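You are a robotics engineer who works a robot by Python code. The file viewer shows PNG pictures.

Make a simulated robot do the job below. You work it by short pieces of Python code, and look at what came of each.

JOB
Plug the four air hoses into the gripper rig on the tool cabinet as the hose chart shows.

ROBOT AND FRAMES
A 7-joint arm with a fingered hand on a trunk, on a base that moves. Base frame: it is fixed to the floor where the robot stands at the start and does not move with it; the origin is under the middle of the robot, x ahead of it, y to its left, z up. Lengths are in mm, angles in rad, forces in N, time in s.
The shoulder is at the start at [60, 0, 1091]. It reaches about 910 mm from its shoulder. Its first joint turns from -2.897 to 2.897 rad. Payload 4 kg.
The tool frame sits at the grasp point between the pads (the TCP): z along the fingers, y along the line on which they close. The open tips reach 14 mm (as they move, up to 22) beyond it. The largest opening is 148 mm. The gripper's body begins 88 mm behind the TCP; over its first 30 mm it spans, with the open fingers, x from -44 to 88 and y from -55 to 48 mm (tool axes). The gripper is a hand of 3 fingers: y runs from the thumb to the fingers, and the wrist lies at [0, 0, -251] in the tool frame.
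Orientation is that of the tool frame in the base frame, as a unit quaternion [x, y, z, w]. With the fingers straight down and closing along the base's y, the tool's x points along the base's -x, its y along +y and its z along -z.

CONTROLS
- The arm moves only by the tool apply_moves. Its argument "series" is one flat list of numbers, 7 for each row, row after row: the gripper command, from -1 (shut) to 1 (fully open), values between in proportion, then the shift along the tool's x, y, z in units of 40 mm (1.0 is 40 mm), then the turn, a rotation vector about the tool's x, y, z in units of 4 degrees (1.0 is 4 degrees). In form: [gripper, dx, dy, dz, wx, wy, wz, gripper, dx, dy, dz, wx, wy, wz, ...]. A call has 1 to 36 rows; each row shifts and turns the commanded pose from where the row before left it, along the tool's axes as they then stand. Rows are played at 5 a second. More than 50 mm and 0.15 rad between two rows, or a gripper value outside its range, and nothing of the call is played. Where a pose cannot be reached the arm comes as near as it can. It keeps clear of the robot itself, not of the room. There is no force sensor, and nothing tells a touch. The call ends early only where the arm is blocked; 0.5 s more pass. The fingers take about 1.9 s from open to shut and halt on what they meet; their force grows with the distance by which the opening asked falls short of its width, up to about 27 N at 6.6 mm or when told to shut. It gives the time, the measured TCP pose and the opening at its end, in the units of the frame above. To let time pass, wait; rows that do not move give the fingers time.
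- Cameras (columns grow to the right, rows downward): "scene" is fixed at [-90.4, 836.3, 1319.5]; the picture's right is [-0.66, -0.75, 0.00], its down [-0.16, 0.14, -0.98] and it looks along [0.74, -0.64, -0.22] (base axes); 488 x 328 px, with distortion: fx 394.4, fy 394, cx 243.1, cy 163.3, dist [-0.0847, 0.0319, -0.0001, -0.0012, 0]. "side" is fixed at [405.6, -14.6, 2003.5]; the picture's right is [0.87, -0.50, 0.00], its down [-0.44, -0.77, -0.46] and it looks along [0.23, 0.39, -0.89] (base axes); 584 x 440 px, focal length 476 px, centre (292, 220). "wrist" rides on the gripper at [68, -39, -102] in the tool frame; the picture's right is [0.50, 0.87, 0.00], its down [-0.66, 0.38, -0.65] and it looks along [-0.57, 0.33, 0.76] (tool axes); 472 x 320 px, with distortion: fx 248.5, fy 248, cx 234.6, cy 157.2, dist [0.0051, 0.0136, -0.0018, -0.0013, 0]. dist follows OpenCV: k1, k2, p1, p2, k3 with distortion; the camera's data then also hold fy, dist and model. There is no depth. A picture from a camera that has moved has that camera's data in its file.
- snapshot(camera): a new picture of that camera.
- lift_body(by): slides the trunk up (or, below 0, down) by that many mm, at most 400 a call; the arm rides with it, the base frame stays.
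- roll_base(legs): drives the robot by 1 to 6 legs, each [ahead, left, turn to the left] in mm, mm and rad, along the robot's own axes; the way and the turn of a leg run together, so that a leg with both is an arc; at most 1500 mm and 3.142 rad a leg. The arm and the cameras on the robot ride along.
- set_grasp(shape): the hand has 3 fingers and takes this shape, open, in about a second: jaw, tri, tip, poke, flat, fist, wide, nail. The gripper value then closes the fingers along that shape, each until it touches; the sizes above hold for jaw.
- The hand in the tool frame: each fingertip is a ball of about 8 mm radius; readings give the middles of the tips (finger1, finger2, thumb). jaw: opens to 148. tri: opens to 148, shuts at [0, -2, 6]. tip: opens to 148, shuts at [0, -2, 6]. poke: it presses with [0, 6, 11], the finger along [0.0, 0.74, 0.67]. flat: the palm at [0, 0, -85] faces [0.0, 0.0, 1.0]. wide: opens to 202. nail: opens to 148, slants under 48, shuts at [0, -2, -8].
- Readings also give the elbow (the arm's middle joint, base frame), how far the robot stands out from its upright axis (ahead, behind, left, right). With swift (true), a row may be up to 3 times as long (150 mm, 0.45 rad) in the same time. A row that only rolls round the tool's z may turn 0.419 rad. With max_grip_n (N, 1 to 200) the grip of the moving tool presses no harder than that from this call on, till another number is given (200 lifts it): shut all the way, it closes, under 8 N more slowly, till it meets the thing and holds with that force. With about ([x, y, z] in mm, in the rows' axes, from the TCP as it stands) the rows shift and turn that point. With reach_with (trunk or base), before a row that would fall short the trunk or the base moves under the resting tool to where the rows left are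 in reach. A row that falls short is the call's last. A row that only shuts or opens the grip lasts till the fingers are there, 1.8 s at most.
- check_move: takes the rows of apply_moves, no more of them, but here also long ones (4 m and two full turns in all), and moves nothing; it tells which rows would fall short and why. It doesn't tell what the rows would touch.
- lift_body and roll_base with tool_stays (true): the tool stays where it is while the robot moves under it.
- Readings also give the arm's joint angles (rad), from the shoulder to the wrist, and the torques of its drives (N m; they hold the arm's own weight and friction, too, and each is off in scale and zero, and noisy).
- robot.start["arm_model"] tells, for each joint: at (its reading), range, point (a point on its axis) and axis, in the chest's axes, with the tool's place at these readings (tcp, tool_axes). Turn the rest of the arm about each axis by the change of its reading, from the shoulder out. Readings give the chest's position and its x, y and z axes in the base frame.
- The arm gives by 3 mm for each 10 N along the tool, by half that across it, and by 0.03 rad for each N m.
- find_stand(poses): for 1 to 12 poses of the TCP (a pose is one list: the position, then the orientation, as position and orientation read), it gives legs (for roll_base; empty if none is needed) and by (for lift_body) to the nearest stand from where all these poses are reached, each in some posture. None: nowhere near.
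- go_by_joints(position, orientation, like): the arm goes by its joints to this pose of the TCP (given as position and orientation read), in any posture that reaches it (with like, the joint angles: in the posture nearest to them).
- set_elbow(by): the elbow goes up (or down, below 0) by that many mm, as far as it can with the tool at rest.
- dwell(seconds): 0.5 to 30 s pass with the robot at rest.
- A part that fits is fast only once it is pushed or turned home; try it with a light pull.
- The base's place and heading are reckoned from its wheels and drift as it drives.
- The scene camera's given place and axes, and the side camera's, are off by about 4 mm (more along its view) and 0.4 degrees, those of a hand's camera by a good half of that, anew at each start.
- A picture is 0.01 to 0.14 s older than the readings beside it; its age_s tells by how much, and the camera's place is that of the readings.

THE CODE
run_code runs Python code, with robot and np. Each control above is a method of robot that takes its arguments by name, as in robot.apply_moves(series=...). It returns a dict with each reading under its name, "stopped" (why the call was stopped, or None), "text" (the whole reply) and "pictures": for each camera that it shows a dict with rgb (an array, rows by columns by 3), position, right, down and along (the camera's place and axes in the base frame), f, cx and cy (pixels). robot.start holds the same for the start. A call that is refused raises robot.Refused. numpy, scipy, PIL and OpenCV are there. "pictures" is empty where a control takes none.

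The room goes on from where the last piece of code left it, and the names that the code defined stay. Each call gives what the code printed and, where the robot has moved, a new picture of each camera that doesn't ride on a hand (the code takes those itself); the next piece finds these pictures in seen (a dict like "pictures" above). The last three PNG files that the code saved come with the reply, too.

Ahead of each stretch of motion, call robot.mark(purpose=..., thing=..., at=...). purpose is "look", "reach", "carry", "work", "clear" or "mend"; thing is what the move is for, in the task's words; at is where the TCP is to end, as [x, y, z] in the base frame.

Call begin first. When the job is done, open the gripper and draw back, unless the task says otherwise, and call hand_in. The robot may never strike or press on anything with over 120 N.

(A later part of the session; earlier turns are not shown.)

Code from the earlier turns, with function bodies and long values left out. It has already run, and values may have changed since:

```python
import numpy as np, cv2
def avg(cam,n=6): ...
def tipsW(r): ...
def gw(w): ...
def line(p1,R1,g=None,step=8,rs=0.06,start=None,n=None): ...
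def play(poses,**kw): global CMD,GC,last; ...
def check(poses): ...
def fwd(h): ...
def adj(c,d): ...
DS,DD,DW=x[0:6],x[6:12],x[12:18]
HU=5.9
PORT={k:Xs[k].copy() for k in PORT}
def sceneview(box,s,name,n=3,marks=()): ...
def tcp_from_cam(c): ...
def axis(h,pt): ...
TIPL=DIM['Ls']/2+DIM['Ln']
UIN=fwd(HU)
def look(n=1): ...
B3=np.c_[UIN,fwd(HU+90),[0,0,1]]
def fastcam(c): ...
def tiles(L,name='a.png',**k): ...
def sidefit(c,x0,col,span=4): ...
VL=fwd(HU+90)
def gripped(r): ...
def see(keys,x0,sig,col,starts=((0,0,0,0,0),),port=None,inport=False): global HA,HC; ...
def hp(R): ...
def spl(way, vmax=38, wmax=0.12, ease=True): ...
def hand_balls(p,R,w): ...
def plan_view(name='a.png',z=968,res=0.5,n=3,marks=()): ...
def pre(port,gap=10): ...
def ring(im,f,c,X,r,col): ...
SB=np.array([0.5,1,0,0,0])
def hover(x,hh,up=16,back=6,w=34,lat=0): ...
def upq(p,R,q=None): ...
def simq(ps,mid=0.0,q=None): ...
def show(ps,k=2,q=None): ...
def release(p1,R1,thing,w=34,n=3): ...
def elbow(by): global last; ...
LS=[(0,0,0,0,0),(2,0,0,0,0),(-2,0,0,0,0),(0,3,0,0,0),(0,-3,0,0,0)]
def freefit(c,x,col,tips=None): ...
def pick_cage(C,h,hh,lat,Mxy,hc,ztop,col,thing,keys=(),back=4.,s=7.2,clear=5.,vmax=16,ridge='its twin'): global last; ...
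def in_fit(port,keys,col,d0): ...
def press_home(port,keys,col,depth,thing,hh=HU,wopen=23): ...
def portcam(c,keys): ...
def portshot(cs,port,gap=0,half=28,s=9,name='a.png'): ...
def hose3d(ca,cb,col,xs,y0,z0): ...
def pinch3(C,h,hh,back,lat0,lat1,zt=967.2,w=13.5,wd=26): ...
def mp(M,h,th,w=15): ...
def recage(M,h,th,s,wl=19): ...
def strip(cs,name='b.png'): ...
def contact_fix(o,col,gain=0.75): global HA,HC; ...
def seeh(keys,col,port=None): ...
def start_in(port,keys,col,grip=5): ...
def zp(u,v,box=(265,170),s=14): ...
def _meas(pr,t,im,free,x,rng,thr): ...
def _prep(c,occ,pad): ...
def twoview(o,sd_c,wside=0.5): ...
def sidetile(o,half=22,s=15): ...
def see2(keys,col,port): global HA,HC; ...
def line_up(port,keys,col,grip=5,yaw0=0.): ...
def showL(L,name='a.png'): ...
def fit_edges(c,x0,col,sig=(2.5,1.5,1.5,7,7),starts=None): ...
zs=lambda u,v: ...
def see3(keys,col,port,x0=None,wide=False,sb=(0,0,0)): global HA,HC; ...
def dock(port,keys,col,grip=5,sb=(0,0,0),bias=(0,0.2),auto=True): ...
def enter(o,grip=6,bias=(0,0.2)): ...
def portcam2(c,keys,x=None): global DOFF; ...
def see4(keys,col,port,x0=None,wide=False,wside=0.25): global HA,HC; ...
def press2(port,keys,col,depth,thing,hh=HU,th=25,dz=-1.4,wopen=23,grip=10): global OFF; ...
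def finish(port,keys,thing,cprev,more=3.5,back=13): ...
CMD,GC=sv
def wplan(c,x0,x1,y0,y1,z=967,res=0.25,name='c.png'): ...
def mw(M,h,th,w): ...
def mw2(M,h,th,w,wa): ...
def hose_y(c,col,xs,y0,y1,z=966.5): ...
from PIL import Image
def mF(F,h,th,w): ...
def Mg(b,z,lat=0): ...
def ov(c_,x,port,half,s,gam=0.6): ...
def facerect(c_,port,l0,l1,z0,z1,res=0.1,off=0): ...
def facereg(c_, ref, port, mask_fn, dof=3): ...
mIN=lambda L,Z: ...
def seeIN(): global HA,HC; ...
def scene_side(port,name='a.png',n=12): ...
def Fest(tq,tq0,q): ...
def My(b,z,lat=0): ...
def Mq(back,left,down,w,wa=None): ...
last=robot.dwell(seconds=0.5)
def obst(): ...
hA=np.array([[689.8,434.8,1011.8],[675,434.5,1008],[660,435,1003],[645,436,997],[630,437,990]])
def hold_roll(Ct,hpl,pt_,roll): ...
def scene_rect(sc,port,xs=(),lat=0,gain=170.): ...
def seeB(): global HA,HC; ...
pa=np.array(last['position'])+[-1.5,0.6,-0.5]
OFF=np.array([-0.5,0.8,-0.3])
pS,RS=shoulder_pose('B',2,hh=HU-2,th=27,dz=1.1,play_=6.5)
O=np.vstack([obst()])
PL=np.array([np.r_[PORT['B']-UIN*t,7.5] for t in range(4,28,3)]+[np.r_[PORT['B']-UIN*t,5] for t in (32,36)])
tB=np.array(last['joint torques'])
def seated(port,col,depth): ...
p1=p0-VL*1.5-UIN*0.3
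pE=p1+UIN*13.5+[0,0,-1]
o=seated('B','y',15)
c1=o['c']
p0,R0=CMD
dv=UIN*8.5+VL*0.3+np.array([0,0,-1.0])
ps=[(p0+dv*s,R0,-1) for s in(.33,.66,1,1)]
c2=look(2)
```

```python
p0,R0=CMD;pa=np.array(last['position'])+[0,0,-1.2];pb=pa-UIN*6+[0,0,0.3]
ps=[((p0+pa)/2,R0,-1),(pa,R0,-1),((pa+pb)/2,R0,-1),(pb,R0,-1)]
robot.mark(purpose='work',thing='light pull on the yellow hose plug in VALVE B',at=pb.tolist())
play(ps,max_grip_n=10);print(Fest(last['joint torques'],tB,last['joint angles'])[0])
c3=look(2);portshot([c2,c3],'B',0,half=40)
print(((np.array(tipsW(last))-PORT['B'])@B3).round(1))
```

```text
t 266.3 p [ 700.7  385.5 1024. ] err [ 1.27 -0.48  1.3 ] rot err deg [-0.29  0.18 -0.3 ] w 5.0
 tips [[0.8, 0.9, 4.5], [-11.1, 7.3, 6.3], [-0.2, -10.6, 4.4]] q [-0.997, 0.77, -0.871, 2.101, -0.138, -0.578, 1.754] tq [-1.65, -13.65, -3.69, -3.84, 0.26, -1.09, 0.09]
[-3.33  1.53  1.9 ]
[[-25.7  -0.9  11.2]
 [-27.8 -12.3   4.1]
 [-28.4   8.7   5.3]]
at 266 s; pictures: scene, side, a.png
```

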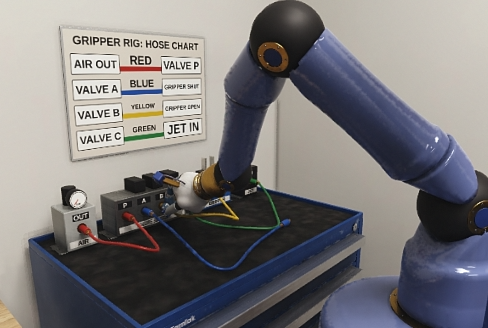

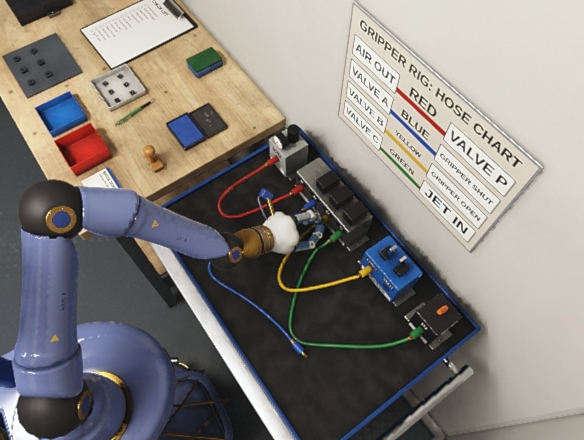

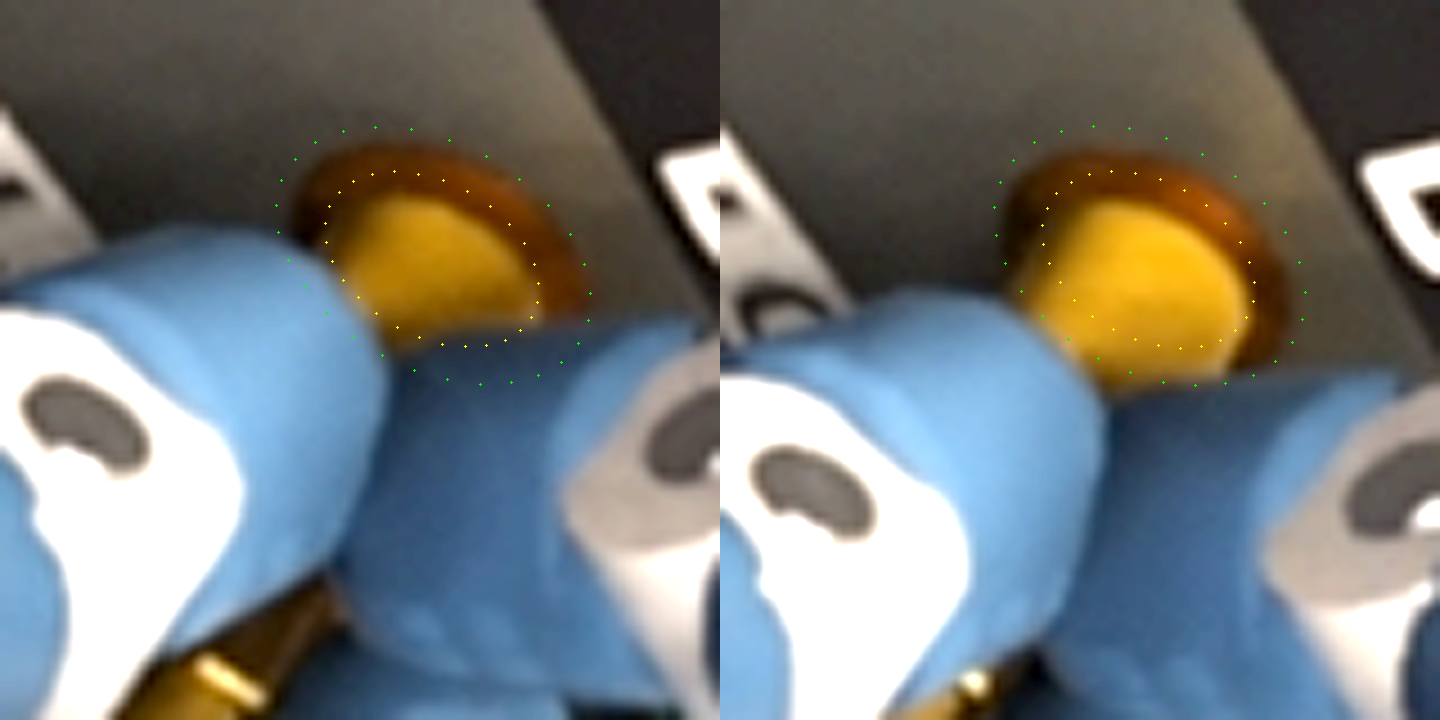

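```python
p0,R0=CMD;pa=np.array(last['position'])+[-0.5,0.5,-1]
robot.mark(purpose='clear',thing='yellow hose plug in VALVE B',at=(pa-UIN*9+[0,0,4]).tolist())
play([(pa,R0,gw(18)),(pa-UIN*3,R0,gw(27)),(pa-UIN*9+[0,0,3],R0,gw(30))],max_grip_n=20)
c4=look(4)
def band(c,port,col,show=None):
    # rectify onto the face; radial profile of plug colour and ring colour towards the far side (away from the camera)
    pr=fastcam(c)[0];L,Z=np.meshgrid(np.arange(16,-16,-0.1),np.arange(16,-16,-0.1));W=PORT[port]+L[...,None]*VL+Z[...,None]*np.array([0,0,1.]);p=pr(W).astype(np.float32)
    v=cv2.remap(c['rgb'],p[...,0],p[...,1],cv2.INTER_CUBIC);im=(np.clip(v/160.,0,1)**0.6*255).astype(np.uint8).copy()
    im=cv2.resize(im,None,fx=1.5,fy=1.5,interpolation=cv2.INTER_CUBIC)
    d=(PORT[port]-c['position'])@B3;print(port,'shift per mm of gap (left,up)',(d[1:]/d[0]).round(2))
    for r in(7.5,10):
        for a in range(0,360,15): cv2.circle(im,(int(240+15*r*np.cos(np.radians(a))),int(240+15*r*np.sin(np.radians(a)))),1,(255,255,255),-1)
    return im
Image.fromarray(np.hstack([band(c4,'B','y'),band(c4,'C','g'),band(c4,'OPEN','y')])).save('a.png')
Image.fromarray(c4['rgb']).resize((1416,960),Image.BICUBIC).save('b.png')
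o=seated('B','y',15)
```

```text
t 267.8 p [ 691.3  384.7 1025.1] err [ 0.05 -0.37 -0.9 ] rot err deg [-0.25  0.22 -0.15] w 29.3
 tips [[20.2, 10.7, 5.9], [-19.6, 10.4, 6.2], [0.5, -22.5, 5.6]] q [-1.026, 0.761, -0.899, 2.133, -0.148, -0.588, 1.768] tq [-0.15, -13.17, -3.98, -4.12, 0.42, -0.79, 0.08]
B shift per mm of gap (left,up) [-0.63 -0.83]
C shift per mm of gap (left,up) [-1.08 -0.83]
OPEN shift per mm of gap (left,up) [-2.05 -0.83]
  seated [13.28 -0.69 -0.33] [ 6.83 -0.58] [0.79 0.63] [[-8.1, 1.1, 31.9], [-24.5, -18.0, 1.1], [-23.1, 20.5, 2.1]] cam-cmd [ 0.6 -0.5  0. ]
at 268 s; pictures: scene, side, a.png, b.png
```

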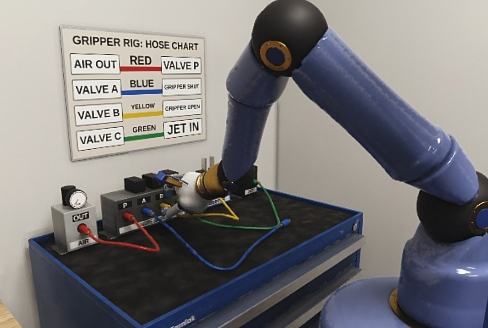

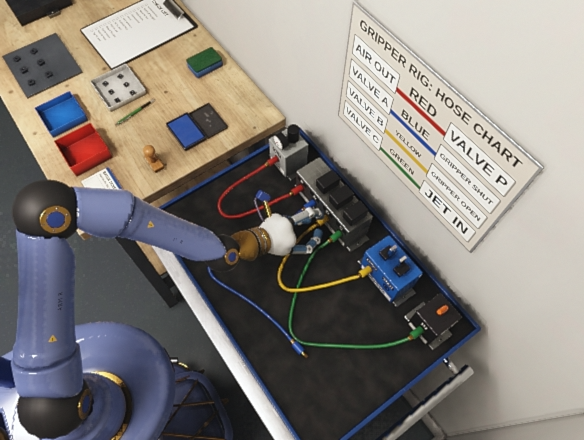

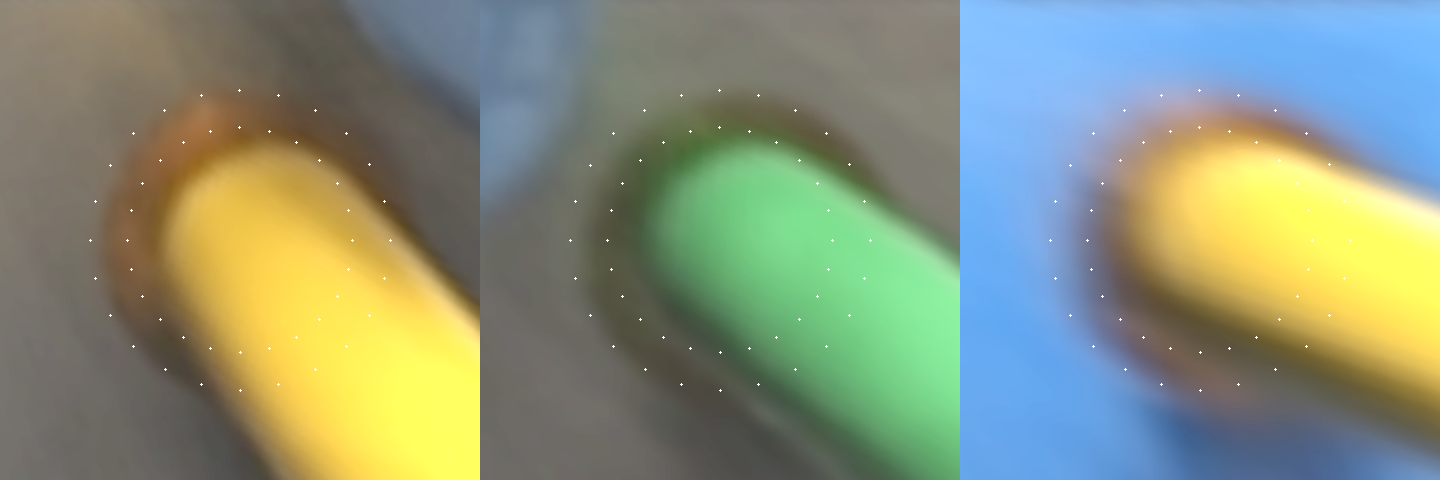

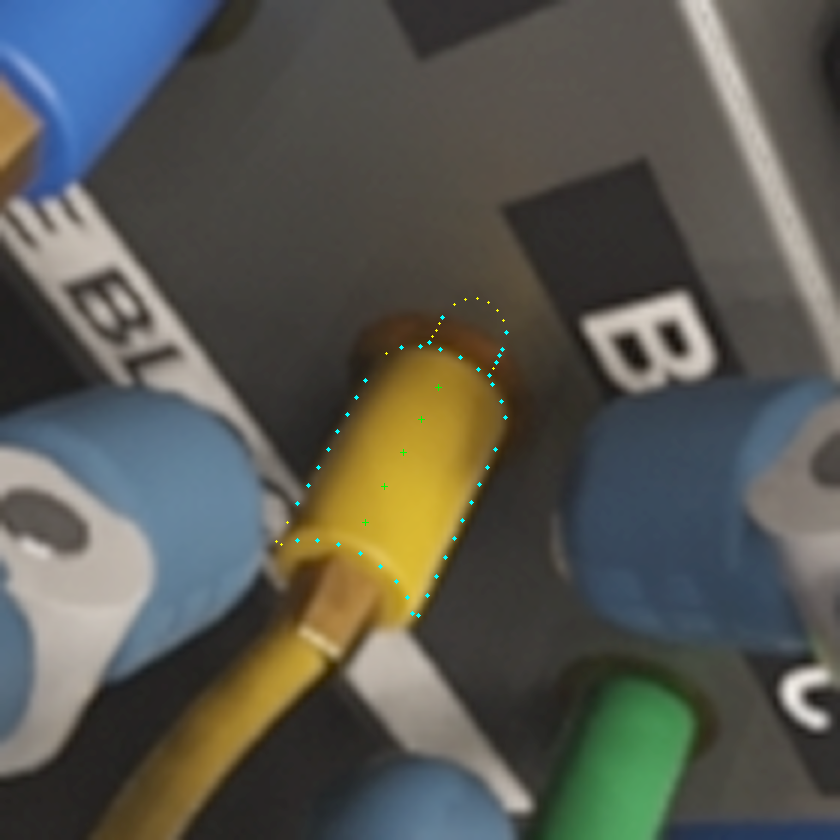

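```python
sd=plan_view('c.png',n=6);sc=adj(avg('scene',8),DS)
xb=sidefit(sd,np.array([526,170,970.4,-78,0.]),'b',span=3)[1]-SB;print(xb)
im1=wplan(sd,440,660,90,340,z=966.5,res=0.3,name=None);im2=wplan(sc,440,660,90,340,z=966.5,res=0.3,name=None)
Image.fromarray(np.hstack([im1,im2])).save('a.png')
sceneview((200,200,310,255),12,'b.png',n=6)
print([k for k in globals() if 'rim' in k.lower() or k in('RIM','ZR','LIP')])
```

```text
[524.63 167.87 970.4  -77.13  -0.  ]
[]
at 268 s; pictures: c.png, a.png, b.png
```

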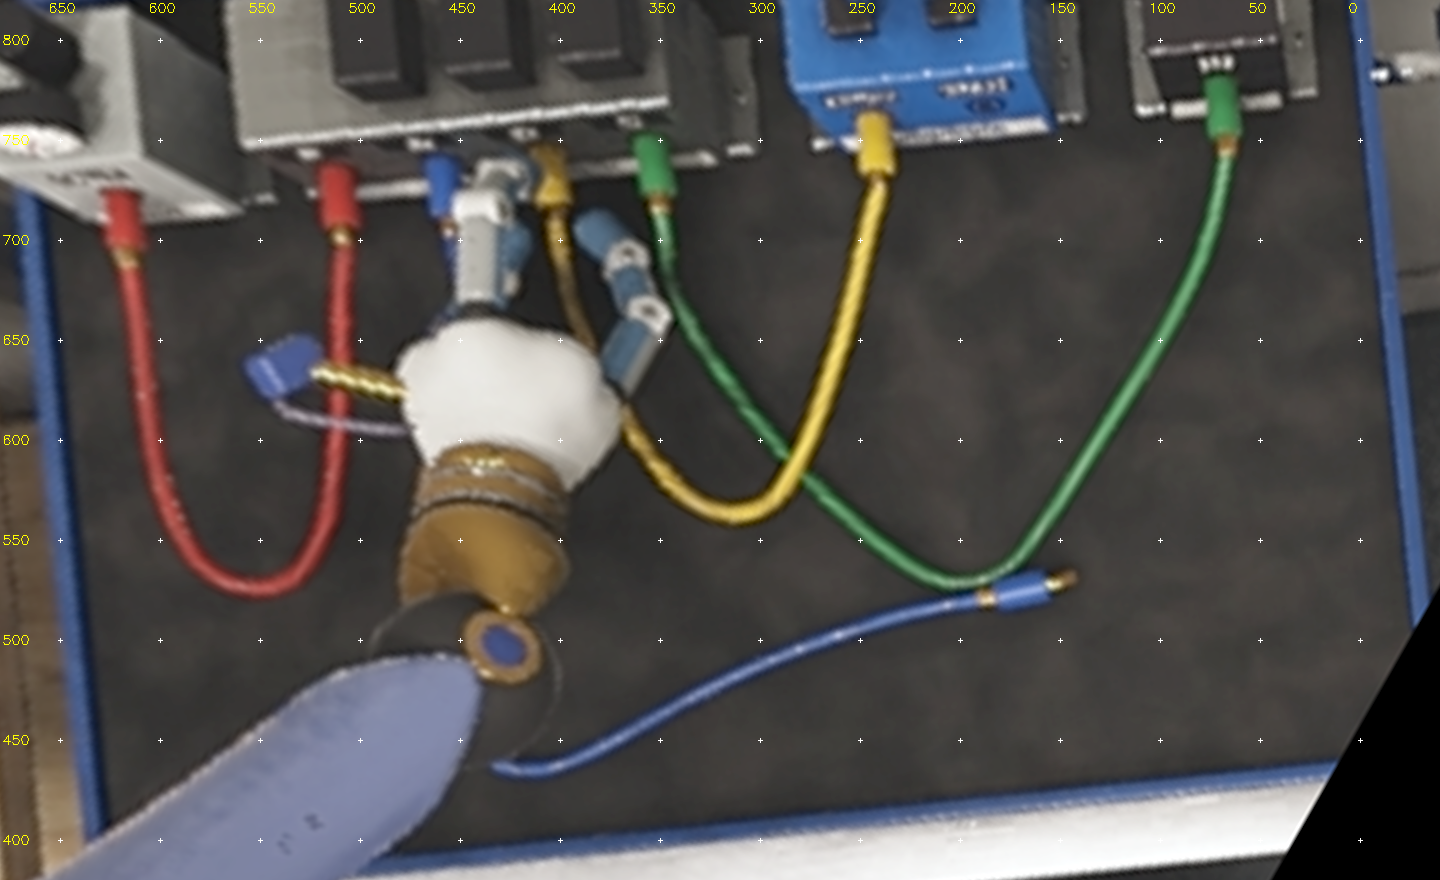

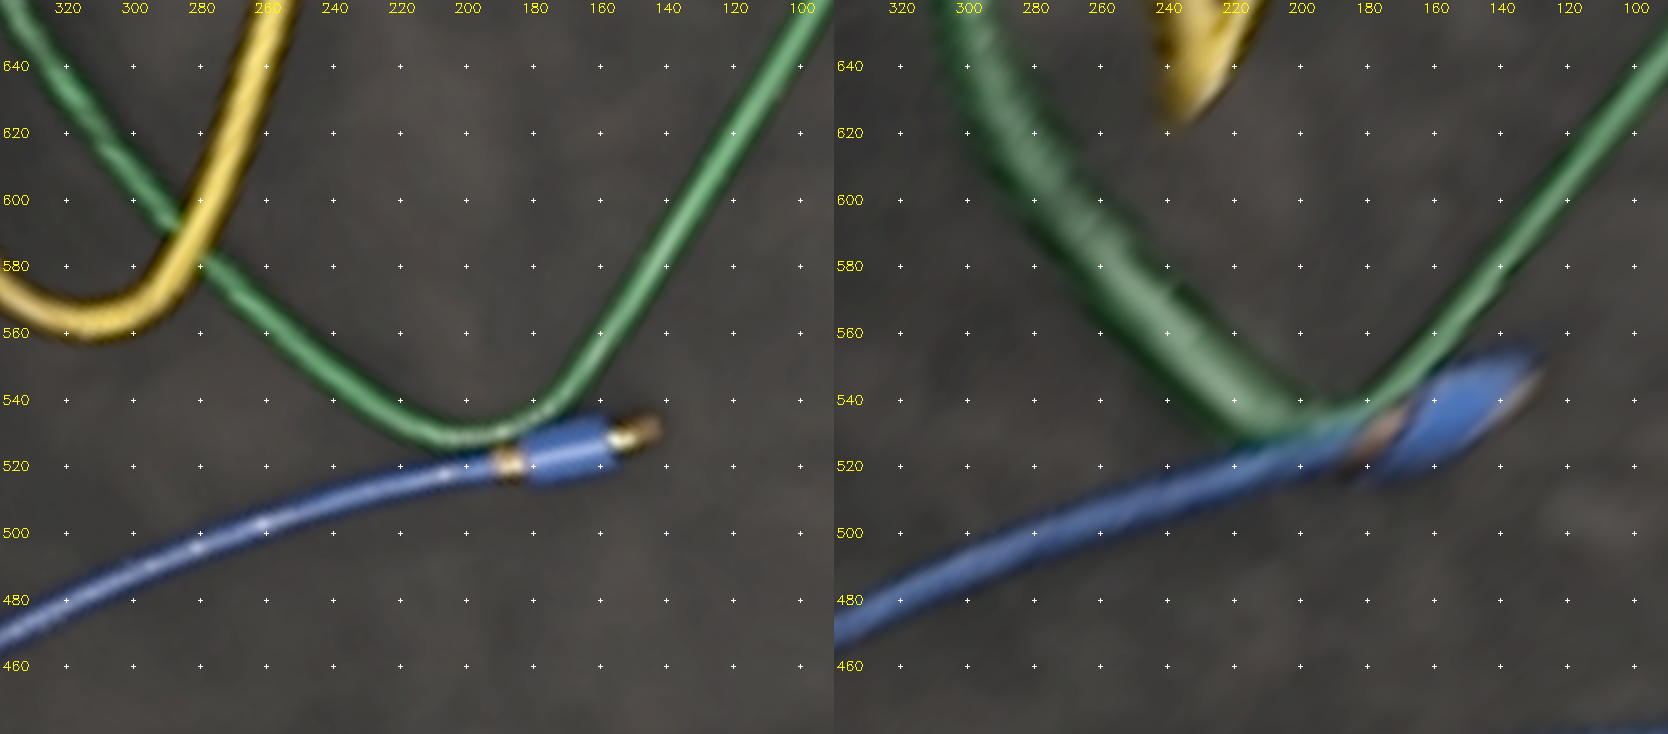

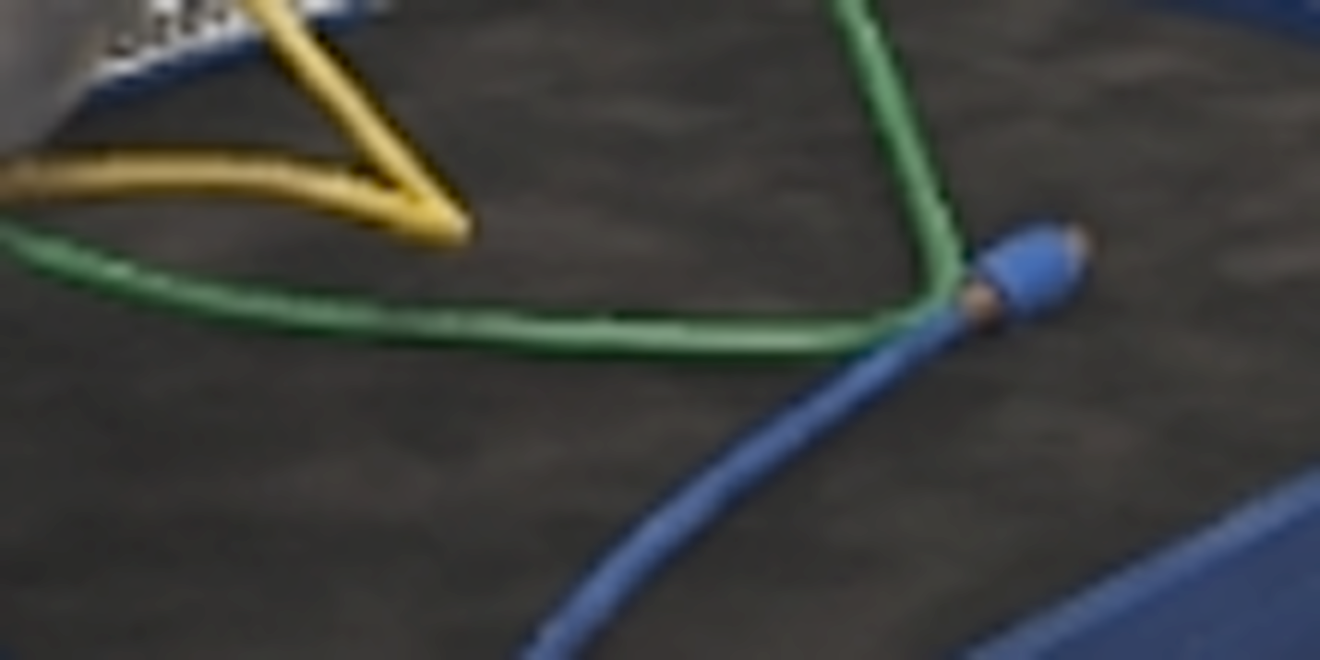

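```python
G=np.array([[600,292],[580,275],[560,253],[546,236],[536,221],[530.5,210],[528.8,200],[530,190],[534,180],[542,170],[557,160],[580,146],[600,133]],float)
Gz=np.array([976,971,968,967,966.5,966.3,966.3,966.3,966.3,966.5,967.5,969.5,972])
t_=np.linspace(0,12,200);GP=np.c_[np.interp(t_,range(13),G[:,0]),np.interp(t_,range(13),G[:,1]),np.interp(t_,range(13),Gz)]
def mT(F,h,th,w):
    M=np.array(F,float)-fwd(h+90)*(w+16)/2*0.866
    return mw(M,h,th,w)
def clr(ps):
    for p,R,g in ps:
        B=hand_balls(p-OFF,R,(g+1)*73.9);B[:,2]+=max(0,969.3-min(B[15,2],B[30,2]));d=np.linalg.norm(B[:,None,:3]-GP[None],axis=2)-B[:,None,3]-3.3+1
        print(B[30,:3].round(1),np.round(hp(R)),'tip',d[30].min().round(1),'link',d[31:40].min().round(1),'f1',d[:5].min().round(1))
OFF=np.array([0,0,-0.55])
sw_=[mT([545,150,978],-75,55,30),mT([544.5,151,971],-75,55,30),mT([544,153,968.5],-75,55,30),mT([542,160,968],-76,55,30),mT([536,164.5,968],-78,53,29),mT([528,168,968],-80,50,28),mT([519,171,968],-82,46,27),mT([511,173,968],-84,41,26),mT([505,174.5,968],-86,37,25)]
clr(sw_)
way=[mw([672,372,1046],-2,30,30),mw([610,270,1058],-35,42,30),mw([540,170,1030],-68,53,30),mT([545,150,990],-75,55,30)]
ps=spl(way,vmax=38,wmax=0.13);show(ps+sw_,1);check(ps+sw_)
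```

```text
[545. 150. 978.] [-75.  55.] tip 8.6 link 6.6 f1 47.4
[544.5 151.  971. ] [-75.  55.] tip 5.1 link -0.1 f1 43.6
[544.  153.  969.3] [-75.  55.] tip 3.4 link -2.1 f1 41.6
[542.  160.  969.3] [-76.  55.] tip -1.1 link -3.9 f1 37.6
[536.  164.5 969.3] [-78.  53.] tip -1.2 link -3.7 f1 36.9
[528.  168.  969.3] [-80.  50.] tip 2.7 link -2.3 f1 38.1
[519.  171.  969.3] [-82.  46.] tip 8.0 link -0.5 f1 42.0
[511.  173.  969.3] [-84.  41.] tip 14.3 link 1.1 f1 45.9
[505.  174.5 969.3] [-86.  37.] tip 19.3 link 3.3 f1 49.0
23 rows
[[ 686.11  383.11 1040.      2.8    27.73   -1.05    0.7    -0.93    2.15   -0.16   -0.54    1.76    0.    244.54  454.51 1382.  ]
 [ 672.06  371.54 1058.65   -2.18   30.08   -1.14    0.64   -1.      2.17   -0.11   -0.39    1.74    0.    220.36  448.92 1398.66]
 [ 658.02  351.51 1063.8    -9.05   32.83   -1.23    0.63   -1.09    2.17   -0.03   -0.25    1.74    0.    204.69  452.94 1402.37]
 [ 645.98  329.41 1066.66  -15.99   35.35   -1.28    0.64   -1.16    2.17    0.03   -0.12    1.76    0.    195.42  458.74 1401.59]
 [ 634.22  306.83 1068.57  -22.96   37.81   -1.31    0.65   -1.22    2.15    0.07    0.01    1.78    0.    190.7   464.18 1399.12]
 [ 622.09  284.23 1069.72  -29.94   40.25   -1.33    0.67   -1.27    2.13    0.11    0.13    1.82    0.    189.86  468.28 1396.21]
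 [ 608.82  262.12 1069.87  -36.93   42.67   -1.32    0.69   -1.31    2.12    0.14    0.24    1.86    0.    191.89  470.85 1393.44]
 [ 594.37  240.48 1067.53  -43.92   45.07   -1.3     0.71   -1.34    2.1     0.16    0.33    1.89    0.    196.94  472.17 1390.54]
 [ 579.38  218.95 1063.02  -50.92   47.44   -1.27    0.72   -1.35    2.09    0.19    0.42    1.93    0.    204.96  471.75 1387.74]
 [ 564.08  197.29 1056.53  -57.93   49.78   -1.22    0.73   -1.35    2.08    0.21    0.49    1.97    0.    215.69  469.3  1385.11]
 [ 548.65  175.04 1047.24  -64.96   52.06   -1.16    0.74   -1.35    2.08    0.24    0.55    2.      0.    229.39  464.66 1382.23]
 [ 533.91  151.26 1027.44  -71.86   54.15   -1.07    0.76   -1.31    2.08    0.29    0.57    2.03    0.    249.9   457.97 1376.  ]
 [ 528.49  141.75 1009.91  -74.43   54.89   -1.01    0.79   -1.26    2.09    0.32    0.55    2.04    0.    262.9   455.07 1369.84]
 [ 527.31  139.07 1000.96  -75.     55.     -0.99    0.8    -1.24    2.1     0.33    0.53    2.04    0.    268.49  454.45 1366.37]
 [ 527.31  139.07  988.96  -75.     55.     -0.97    0.81   -1.21    2.1     0.35    0.5     2.05    0.    274.3   455.03 1361.52]
 [ 526.81  140.07  981.96  -75.     55.     -0.96    0.82   -1.19    2.11    0.36    0.49    2.05    0.    276.98  455.98 1358.59]
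 [ 526.31  142.07  979.46  -75.     55.     -0.97    0.83   -1.19    2.11    0.36    0.48    2.05    0.    277.    457.39 1357.34]
 [ 524.12  149.38  978.96  -76.     55.     -0.99    0.84   -1.2     2.11    0.37    0.51    2.08    0.    273.79  463.72 1354.17]
 [ 518.06  155.19  979.01  -78.     53.     -1.04    0.89   -1.23    2.12    0.37    0.53    2.14    0.    268.13  480.23 1342.36]
 [ 510.03  160.19  979.12  -80.     50.     -1.1     0.95   -1.26    2.13    0.38    0.55    2.21    0.    260.39  500.06 1325.82]
 [ 501.06  164.88  979.23  -82.     46.     -1.17    1.03   -1.29    2.14    0.38    0.58    2.28    0.    250.75  522.22 1303.03]
 [ 493.16  168.75  979.31  -84.     41.     -1.23    1.14   -1.31    2.14    0.38    0.62    2.37    0.    240.73  544.23 1272.87]
 [ 487.39  171.89  979.25  -86.     37.     -1.26    1.22   -1.32    2.12    0.37    0.67    2.43    0.    233.91  558.31 1246.96]]
every row is in reach
fingertips at the last pose, as now bent (base frame): [[488.0, 154.0, 995.0], [467.0, 174.0, 967.0], [506.0, 176.0, 967.0]]
at 268 s; pictures: scene, side
```

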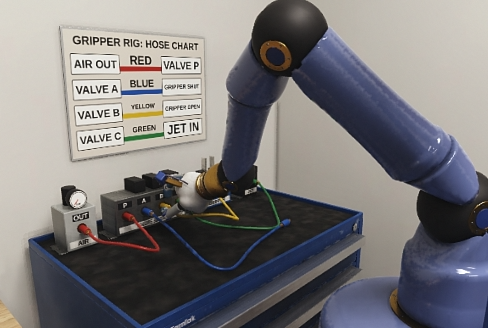

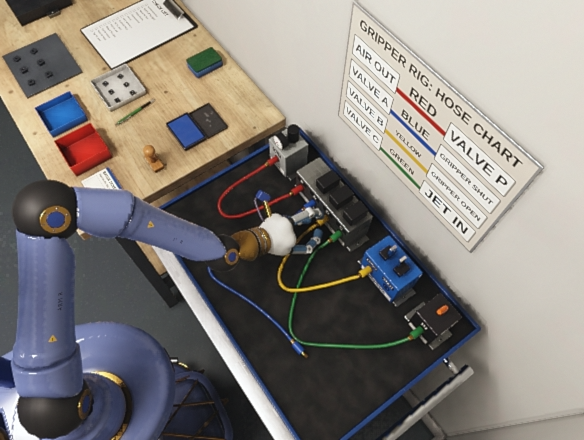

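```python
sw_=[mT([544.5,147,979],-76,57,30),mT([544,147,972],-76,57,30),mT([540,147.3,970.3],-76,57,30),mT([533,148,970.3],-77,57,30),mT([525,149,970.3],-79,55,30),mT([517,150,970.3],-81,52,30),mT([509,151,970.3],-83,48,30),mT([502,152,970.3],-85,45,30)]
clr(sw_)
way=[mw([672,372,1046],-2,30,30),mw([610,270,1058],-35,43,30),mw([540,170,1030],-69,55,30),mT([544.5,147,991],-76,57,30)]
ps=spl(way,vmax=38,wmax=0.13)
robot.mark(purpose='reach',thing='blue hose, free plug',at=ps[-1][0].tolist())
play(ps,max_grip_n=20)
o=see([],np.r_[xb[:3],xb[3],0],(3,3,.5,6,2),'b',LS+[(0,0,0,6,0),(0,0,0,-6,0)]);c=o['c']
tiles([o],'a.png');print(np.array(tipsW(last)).round(1))
im=wplan(c,460,600,100,260,z=967,res=0.2,name='c.png')
Image.fromarray(c['rgb']).resize((1416,960),Image.BICUBIC).save('b.png')
```

```text
[544.5 147.  979. ] [-76.  57.] tip 11.4 link 8.7 f1 50.3
[544. 147. 972.] [-76.  57.] tip 8.8 link 2.8 f1 47.4
[540.  147.3 970.3] [-76.  57.] tip 10.5 link 2.2 f1 48.6
[533.  148.  970.3] [-77.  57.] tip 13.8 link 4.0 f1 51.9
[525.  149.  970.3] [-79.  55.] tip 17.5 link 5.6 f1 55.5
[517.  150.  970.3] [-81.  52.] tip 22.4 link 7.7 f1 59.2
[509.  151.  970.3] [-83.  48.] tip 28.0 link 10.0 f1 63.6
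[502.  152.  970.3] [-85.  45.] tip 32.9 link 12.3 f1 68.1
t 271.1 p [ 527.6  136.5 1002.5] err [0.88 0.51 0.75] rot err deg [-0.38  0.18 -0.41] w 29.6
 tips [[19.9, 11.7, 6.2], [-20.0, 11.5, 5.8], [0.5, -22.5, 5.6]] q [-0.96, 0.784, -1.223, 2.066, 0.325, 0.569, 2.056] tq [-0.53, -12.1, -5.15, -3.81, -0.3, -0.48, 0.06]
  ports [] cmd-true [-0.65 -0.58 -1.21] plug [526.09 169.42 970.21 -76.3    0.43] q [0.5  0.63] tips [[55.2, -6.8, 39.8], [25.8, -26.5, 21.4], [26.5, 13.2, 21.8]]
[[ 532.8  114.4 1010. ]
 [ 506.6  138.1  991.4]
 [ 545.3  146.9  991.8]]
at 271 s; pictures: scene, side, a.png, c.png, b.png
```

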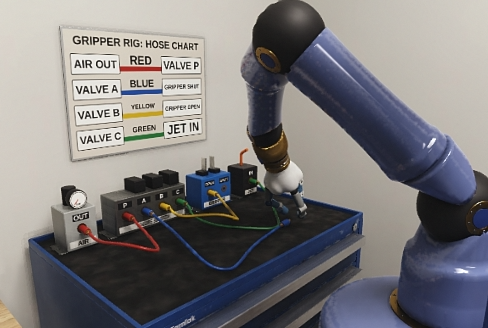

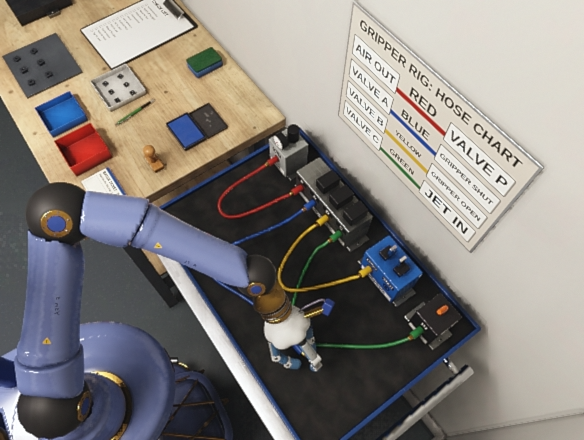

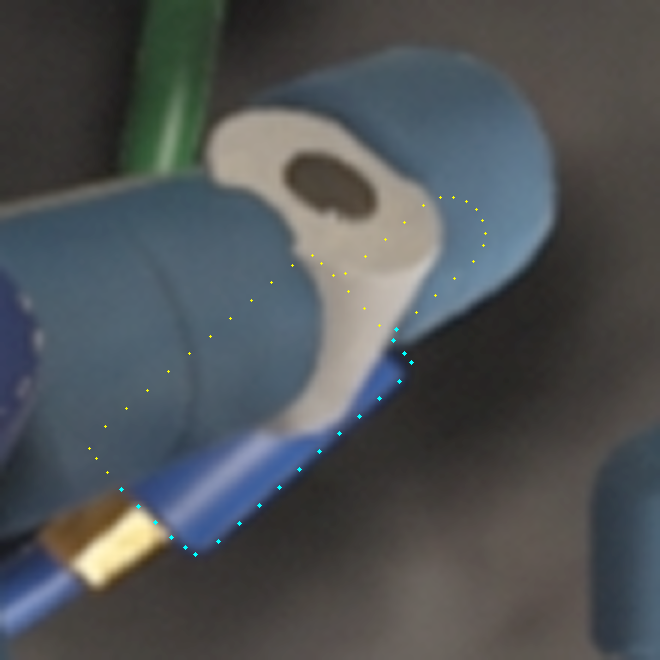

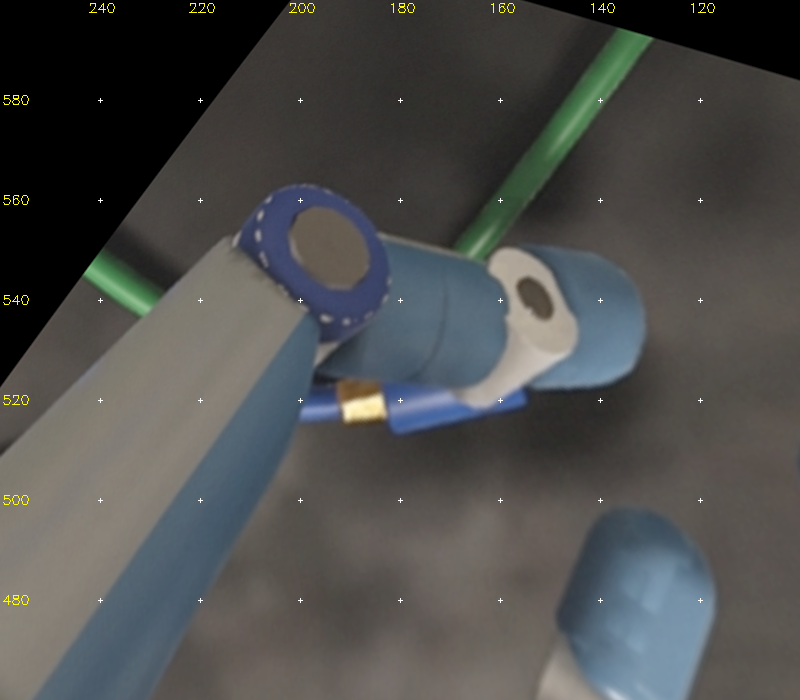

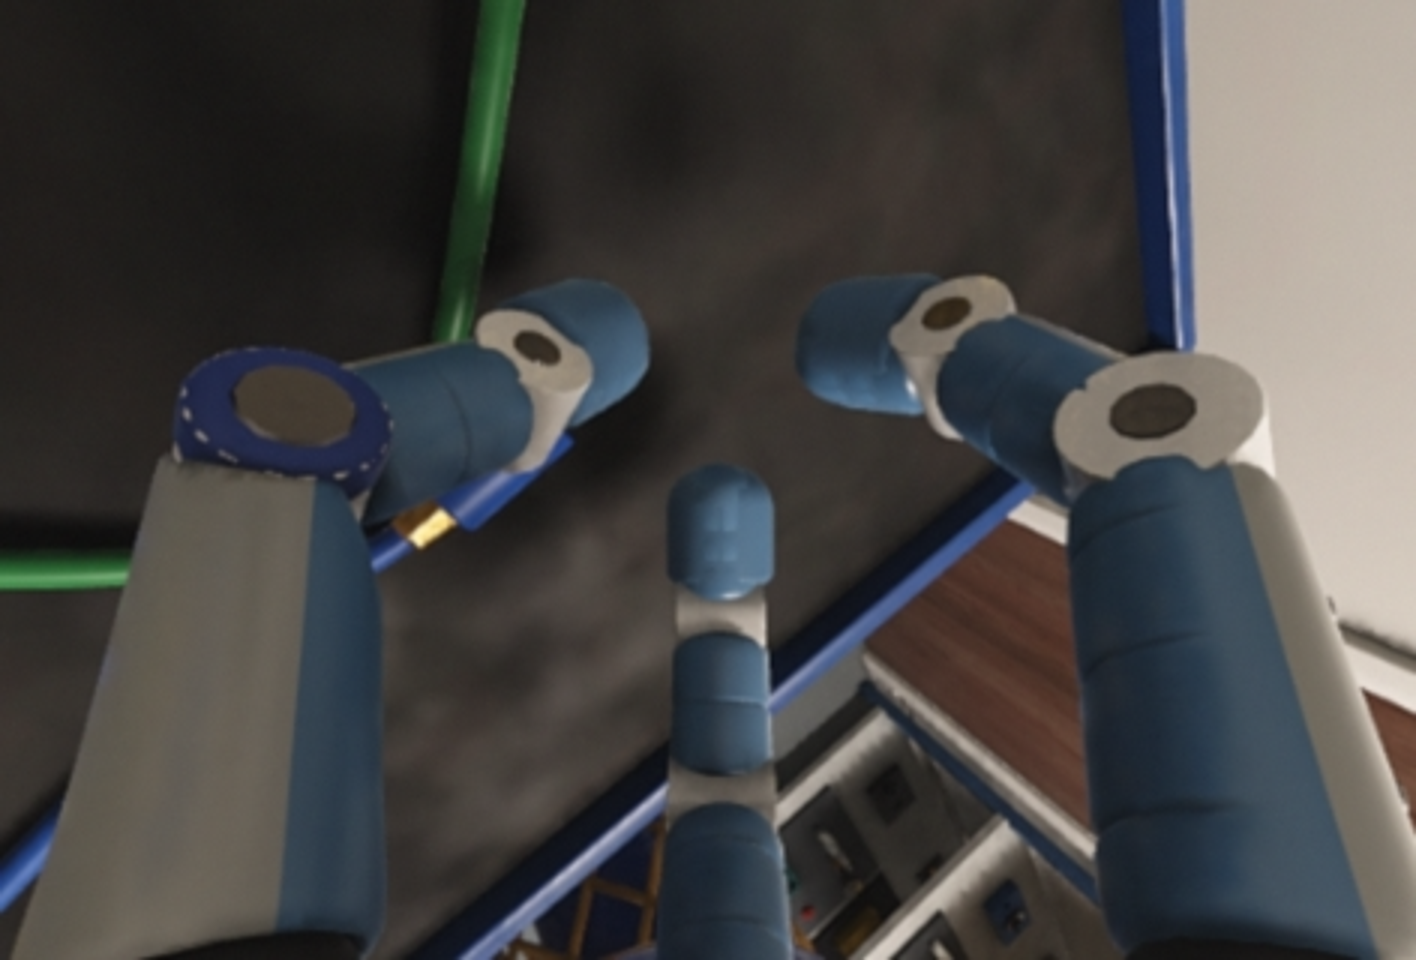

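```python
OFF=np.array([-0.5,-0.5,-1.0])
sw_=[mT([545.5,148,979],-76,57,30),mT([545,148,972],-76,57,30),mT([541,148,970],-76,57,30),mT([534,147.7,970],-77,57,30),mT([526,147.5,970],-79,55,30),mT([517,147.5,970],-81,52,30),mT([508,148,970],-84,48,30),mT([500,149,970],-87,45,30),mT([495,150,970],-89,43,30)]
robot.mark(purpose='work',thing='blue hose, free plug: slide it clear of the green hose',at=sw_[-1][0].tolist())
play(sw_);print(np.array(tipsW(last)).round(1))
c=look(2);sd=plan_view('a.png')
im=wplan(c,440,580,100,260,z=969,res=0.2,name='c.png')
Image.fromarray(c['rgb']).resize((1416,960),Image.BICUBIC).save('b.png')
```

```text
t 273.4 p [475.1 146.2 983.3] err [0.45 0.5  1.8 ] rot err deg [-0.11 -0.08 -0.08] w 29.7
 tips [[19.9, 11.7, 6.2], [-20.0, 11.5, 5.8], [0.5, -22.5, 5.6]] q [-1.178, 1.101, -1.319, 2.159, 0.377, 0.641, 2.367] tq [-0.06, -12.14, -6.0, -2.14, -0.47, -0.26, 0.04]
[[475.2 125.9 996. ]
 [455.1 149.5 970.8]
 [494.8 149.8 971.6]]
at 274 s; pictures: scene, side, a.png, c.png, b.png
```

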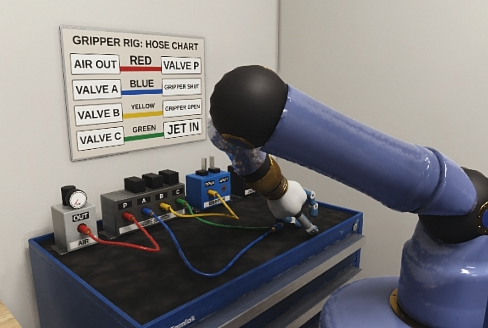

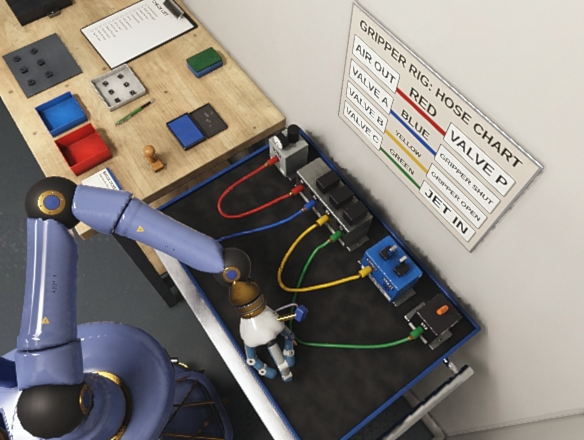

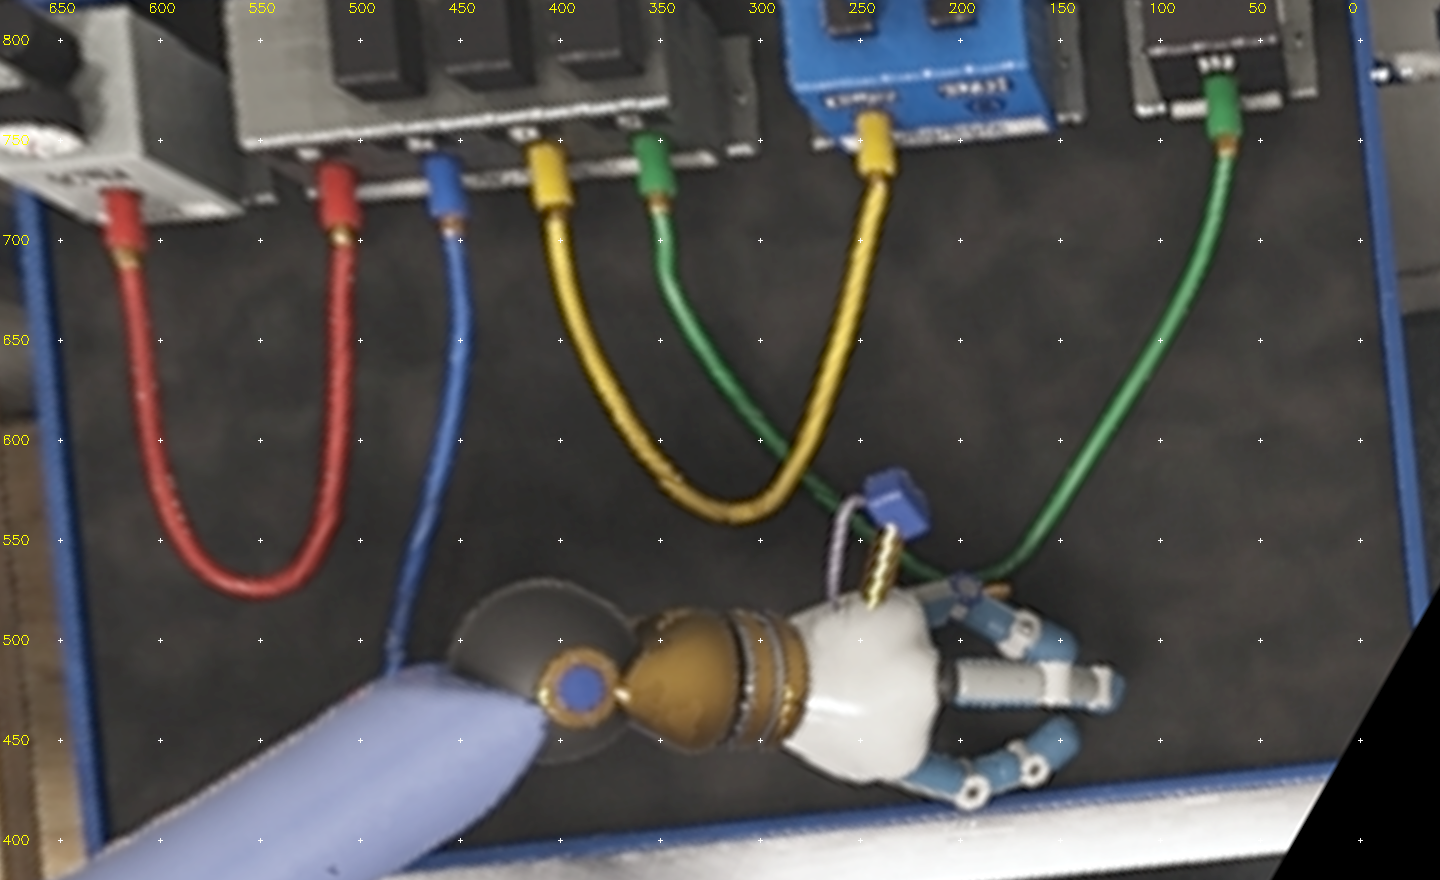

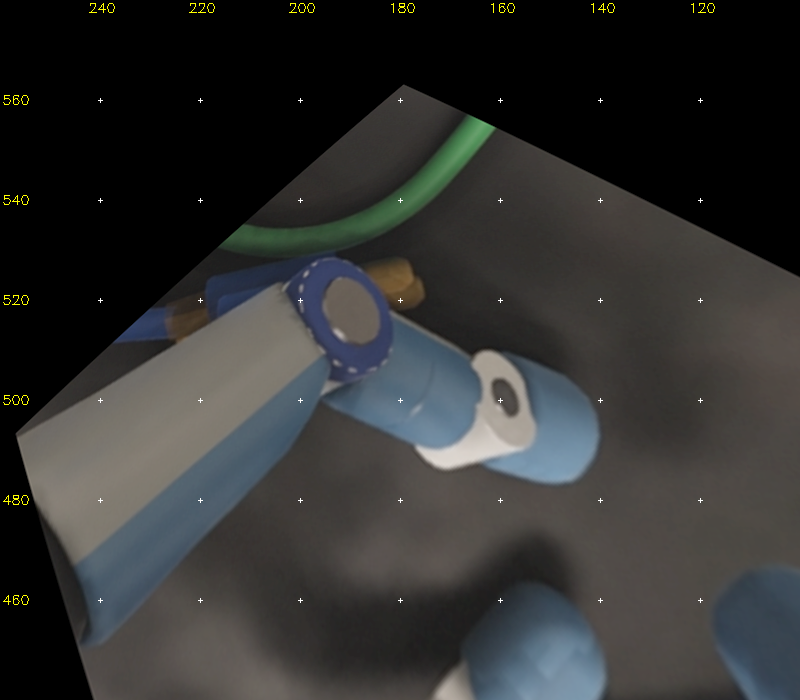

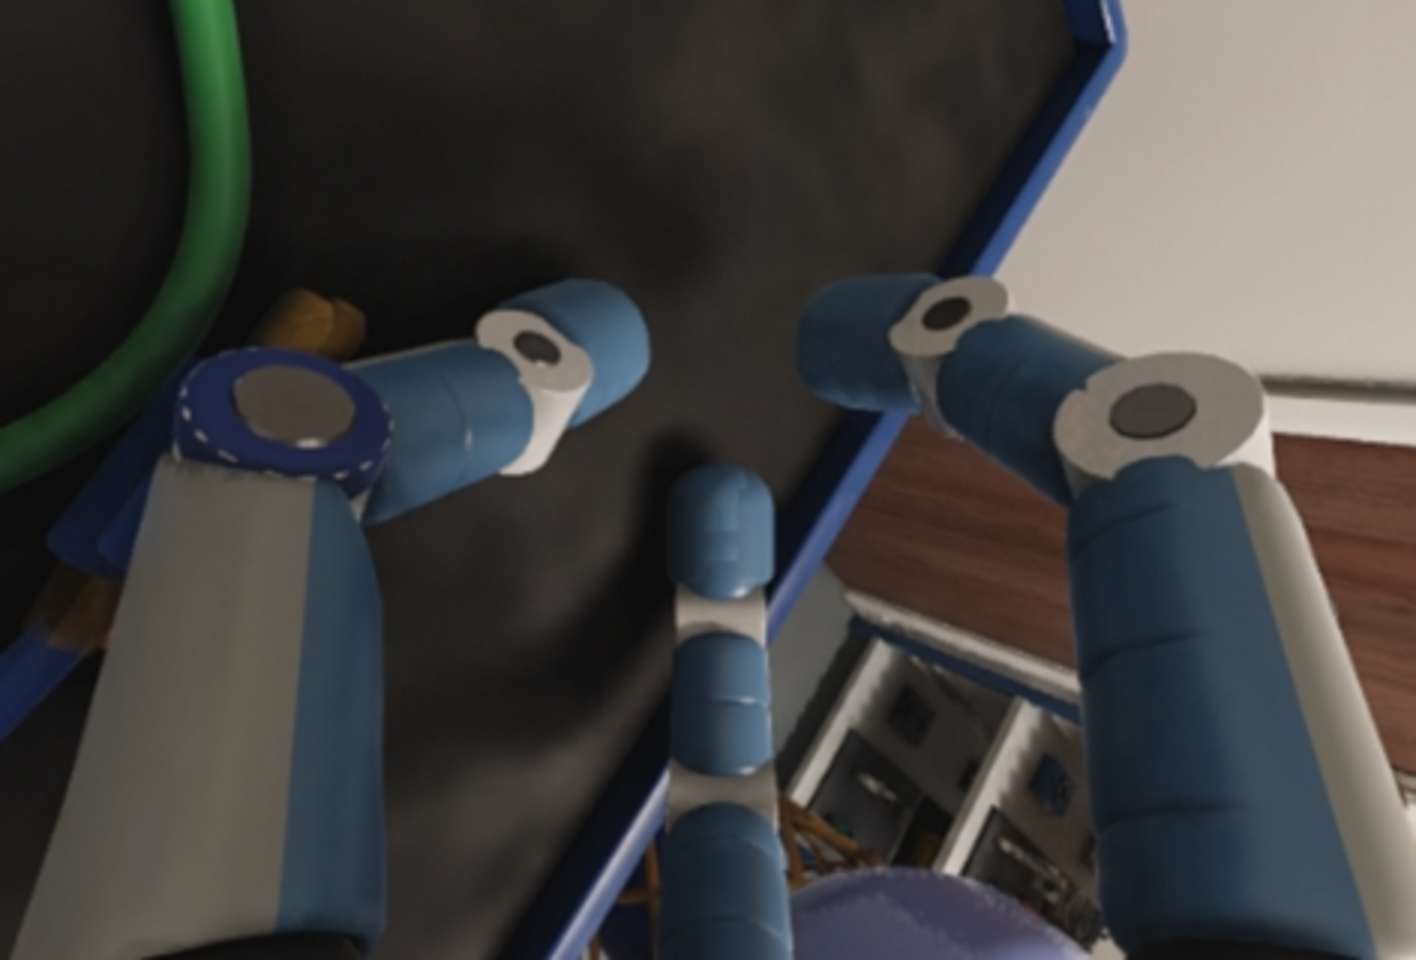

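```python
c=look(1);c=look(2);sd=plan_view('a.png')
im=wplan(c,440,580,100,280,z=969,res=0.2,name='c.png')
sceneview((170,190,330,290),8,'b.png',n=4)
print(last['time_s'],c['r']['time_s'] if 'r' in c else None)
```

```text
273.4 273.4
at 274 s; pictures: a.png, c.png, b.png
```

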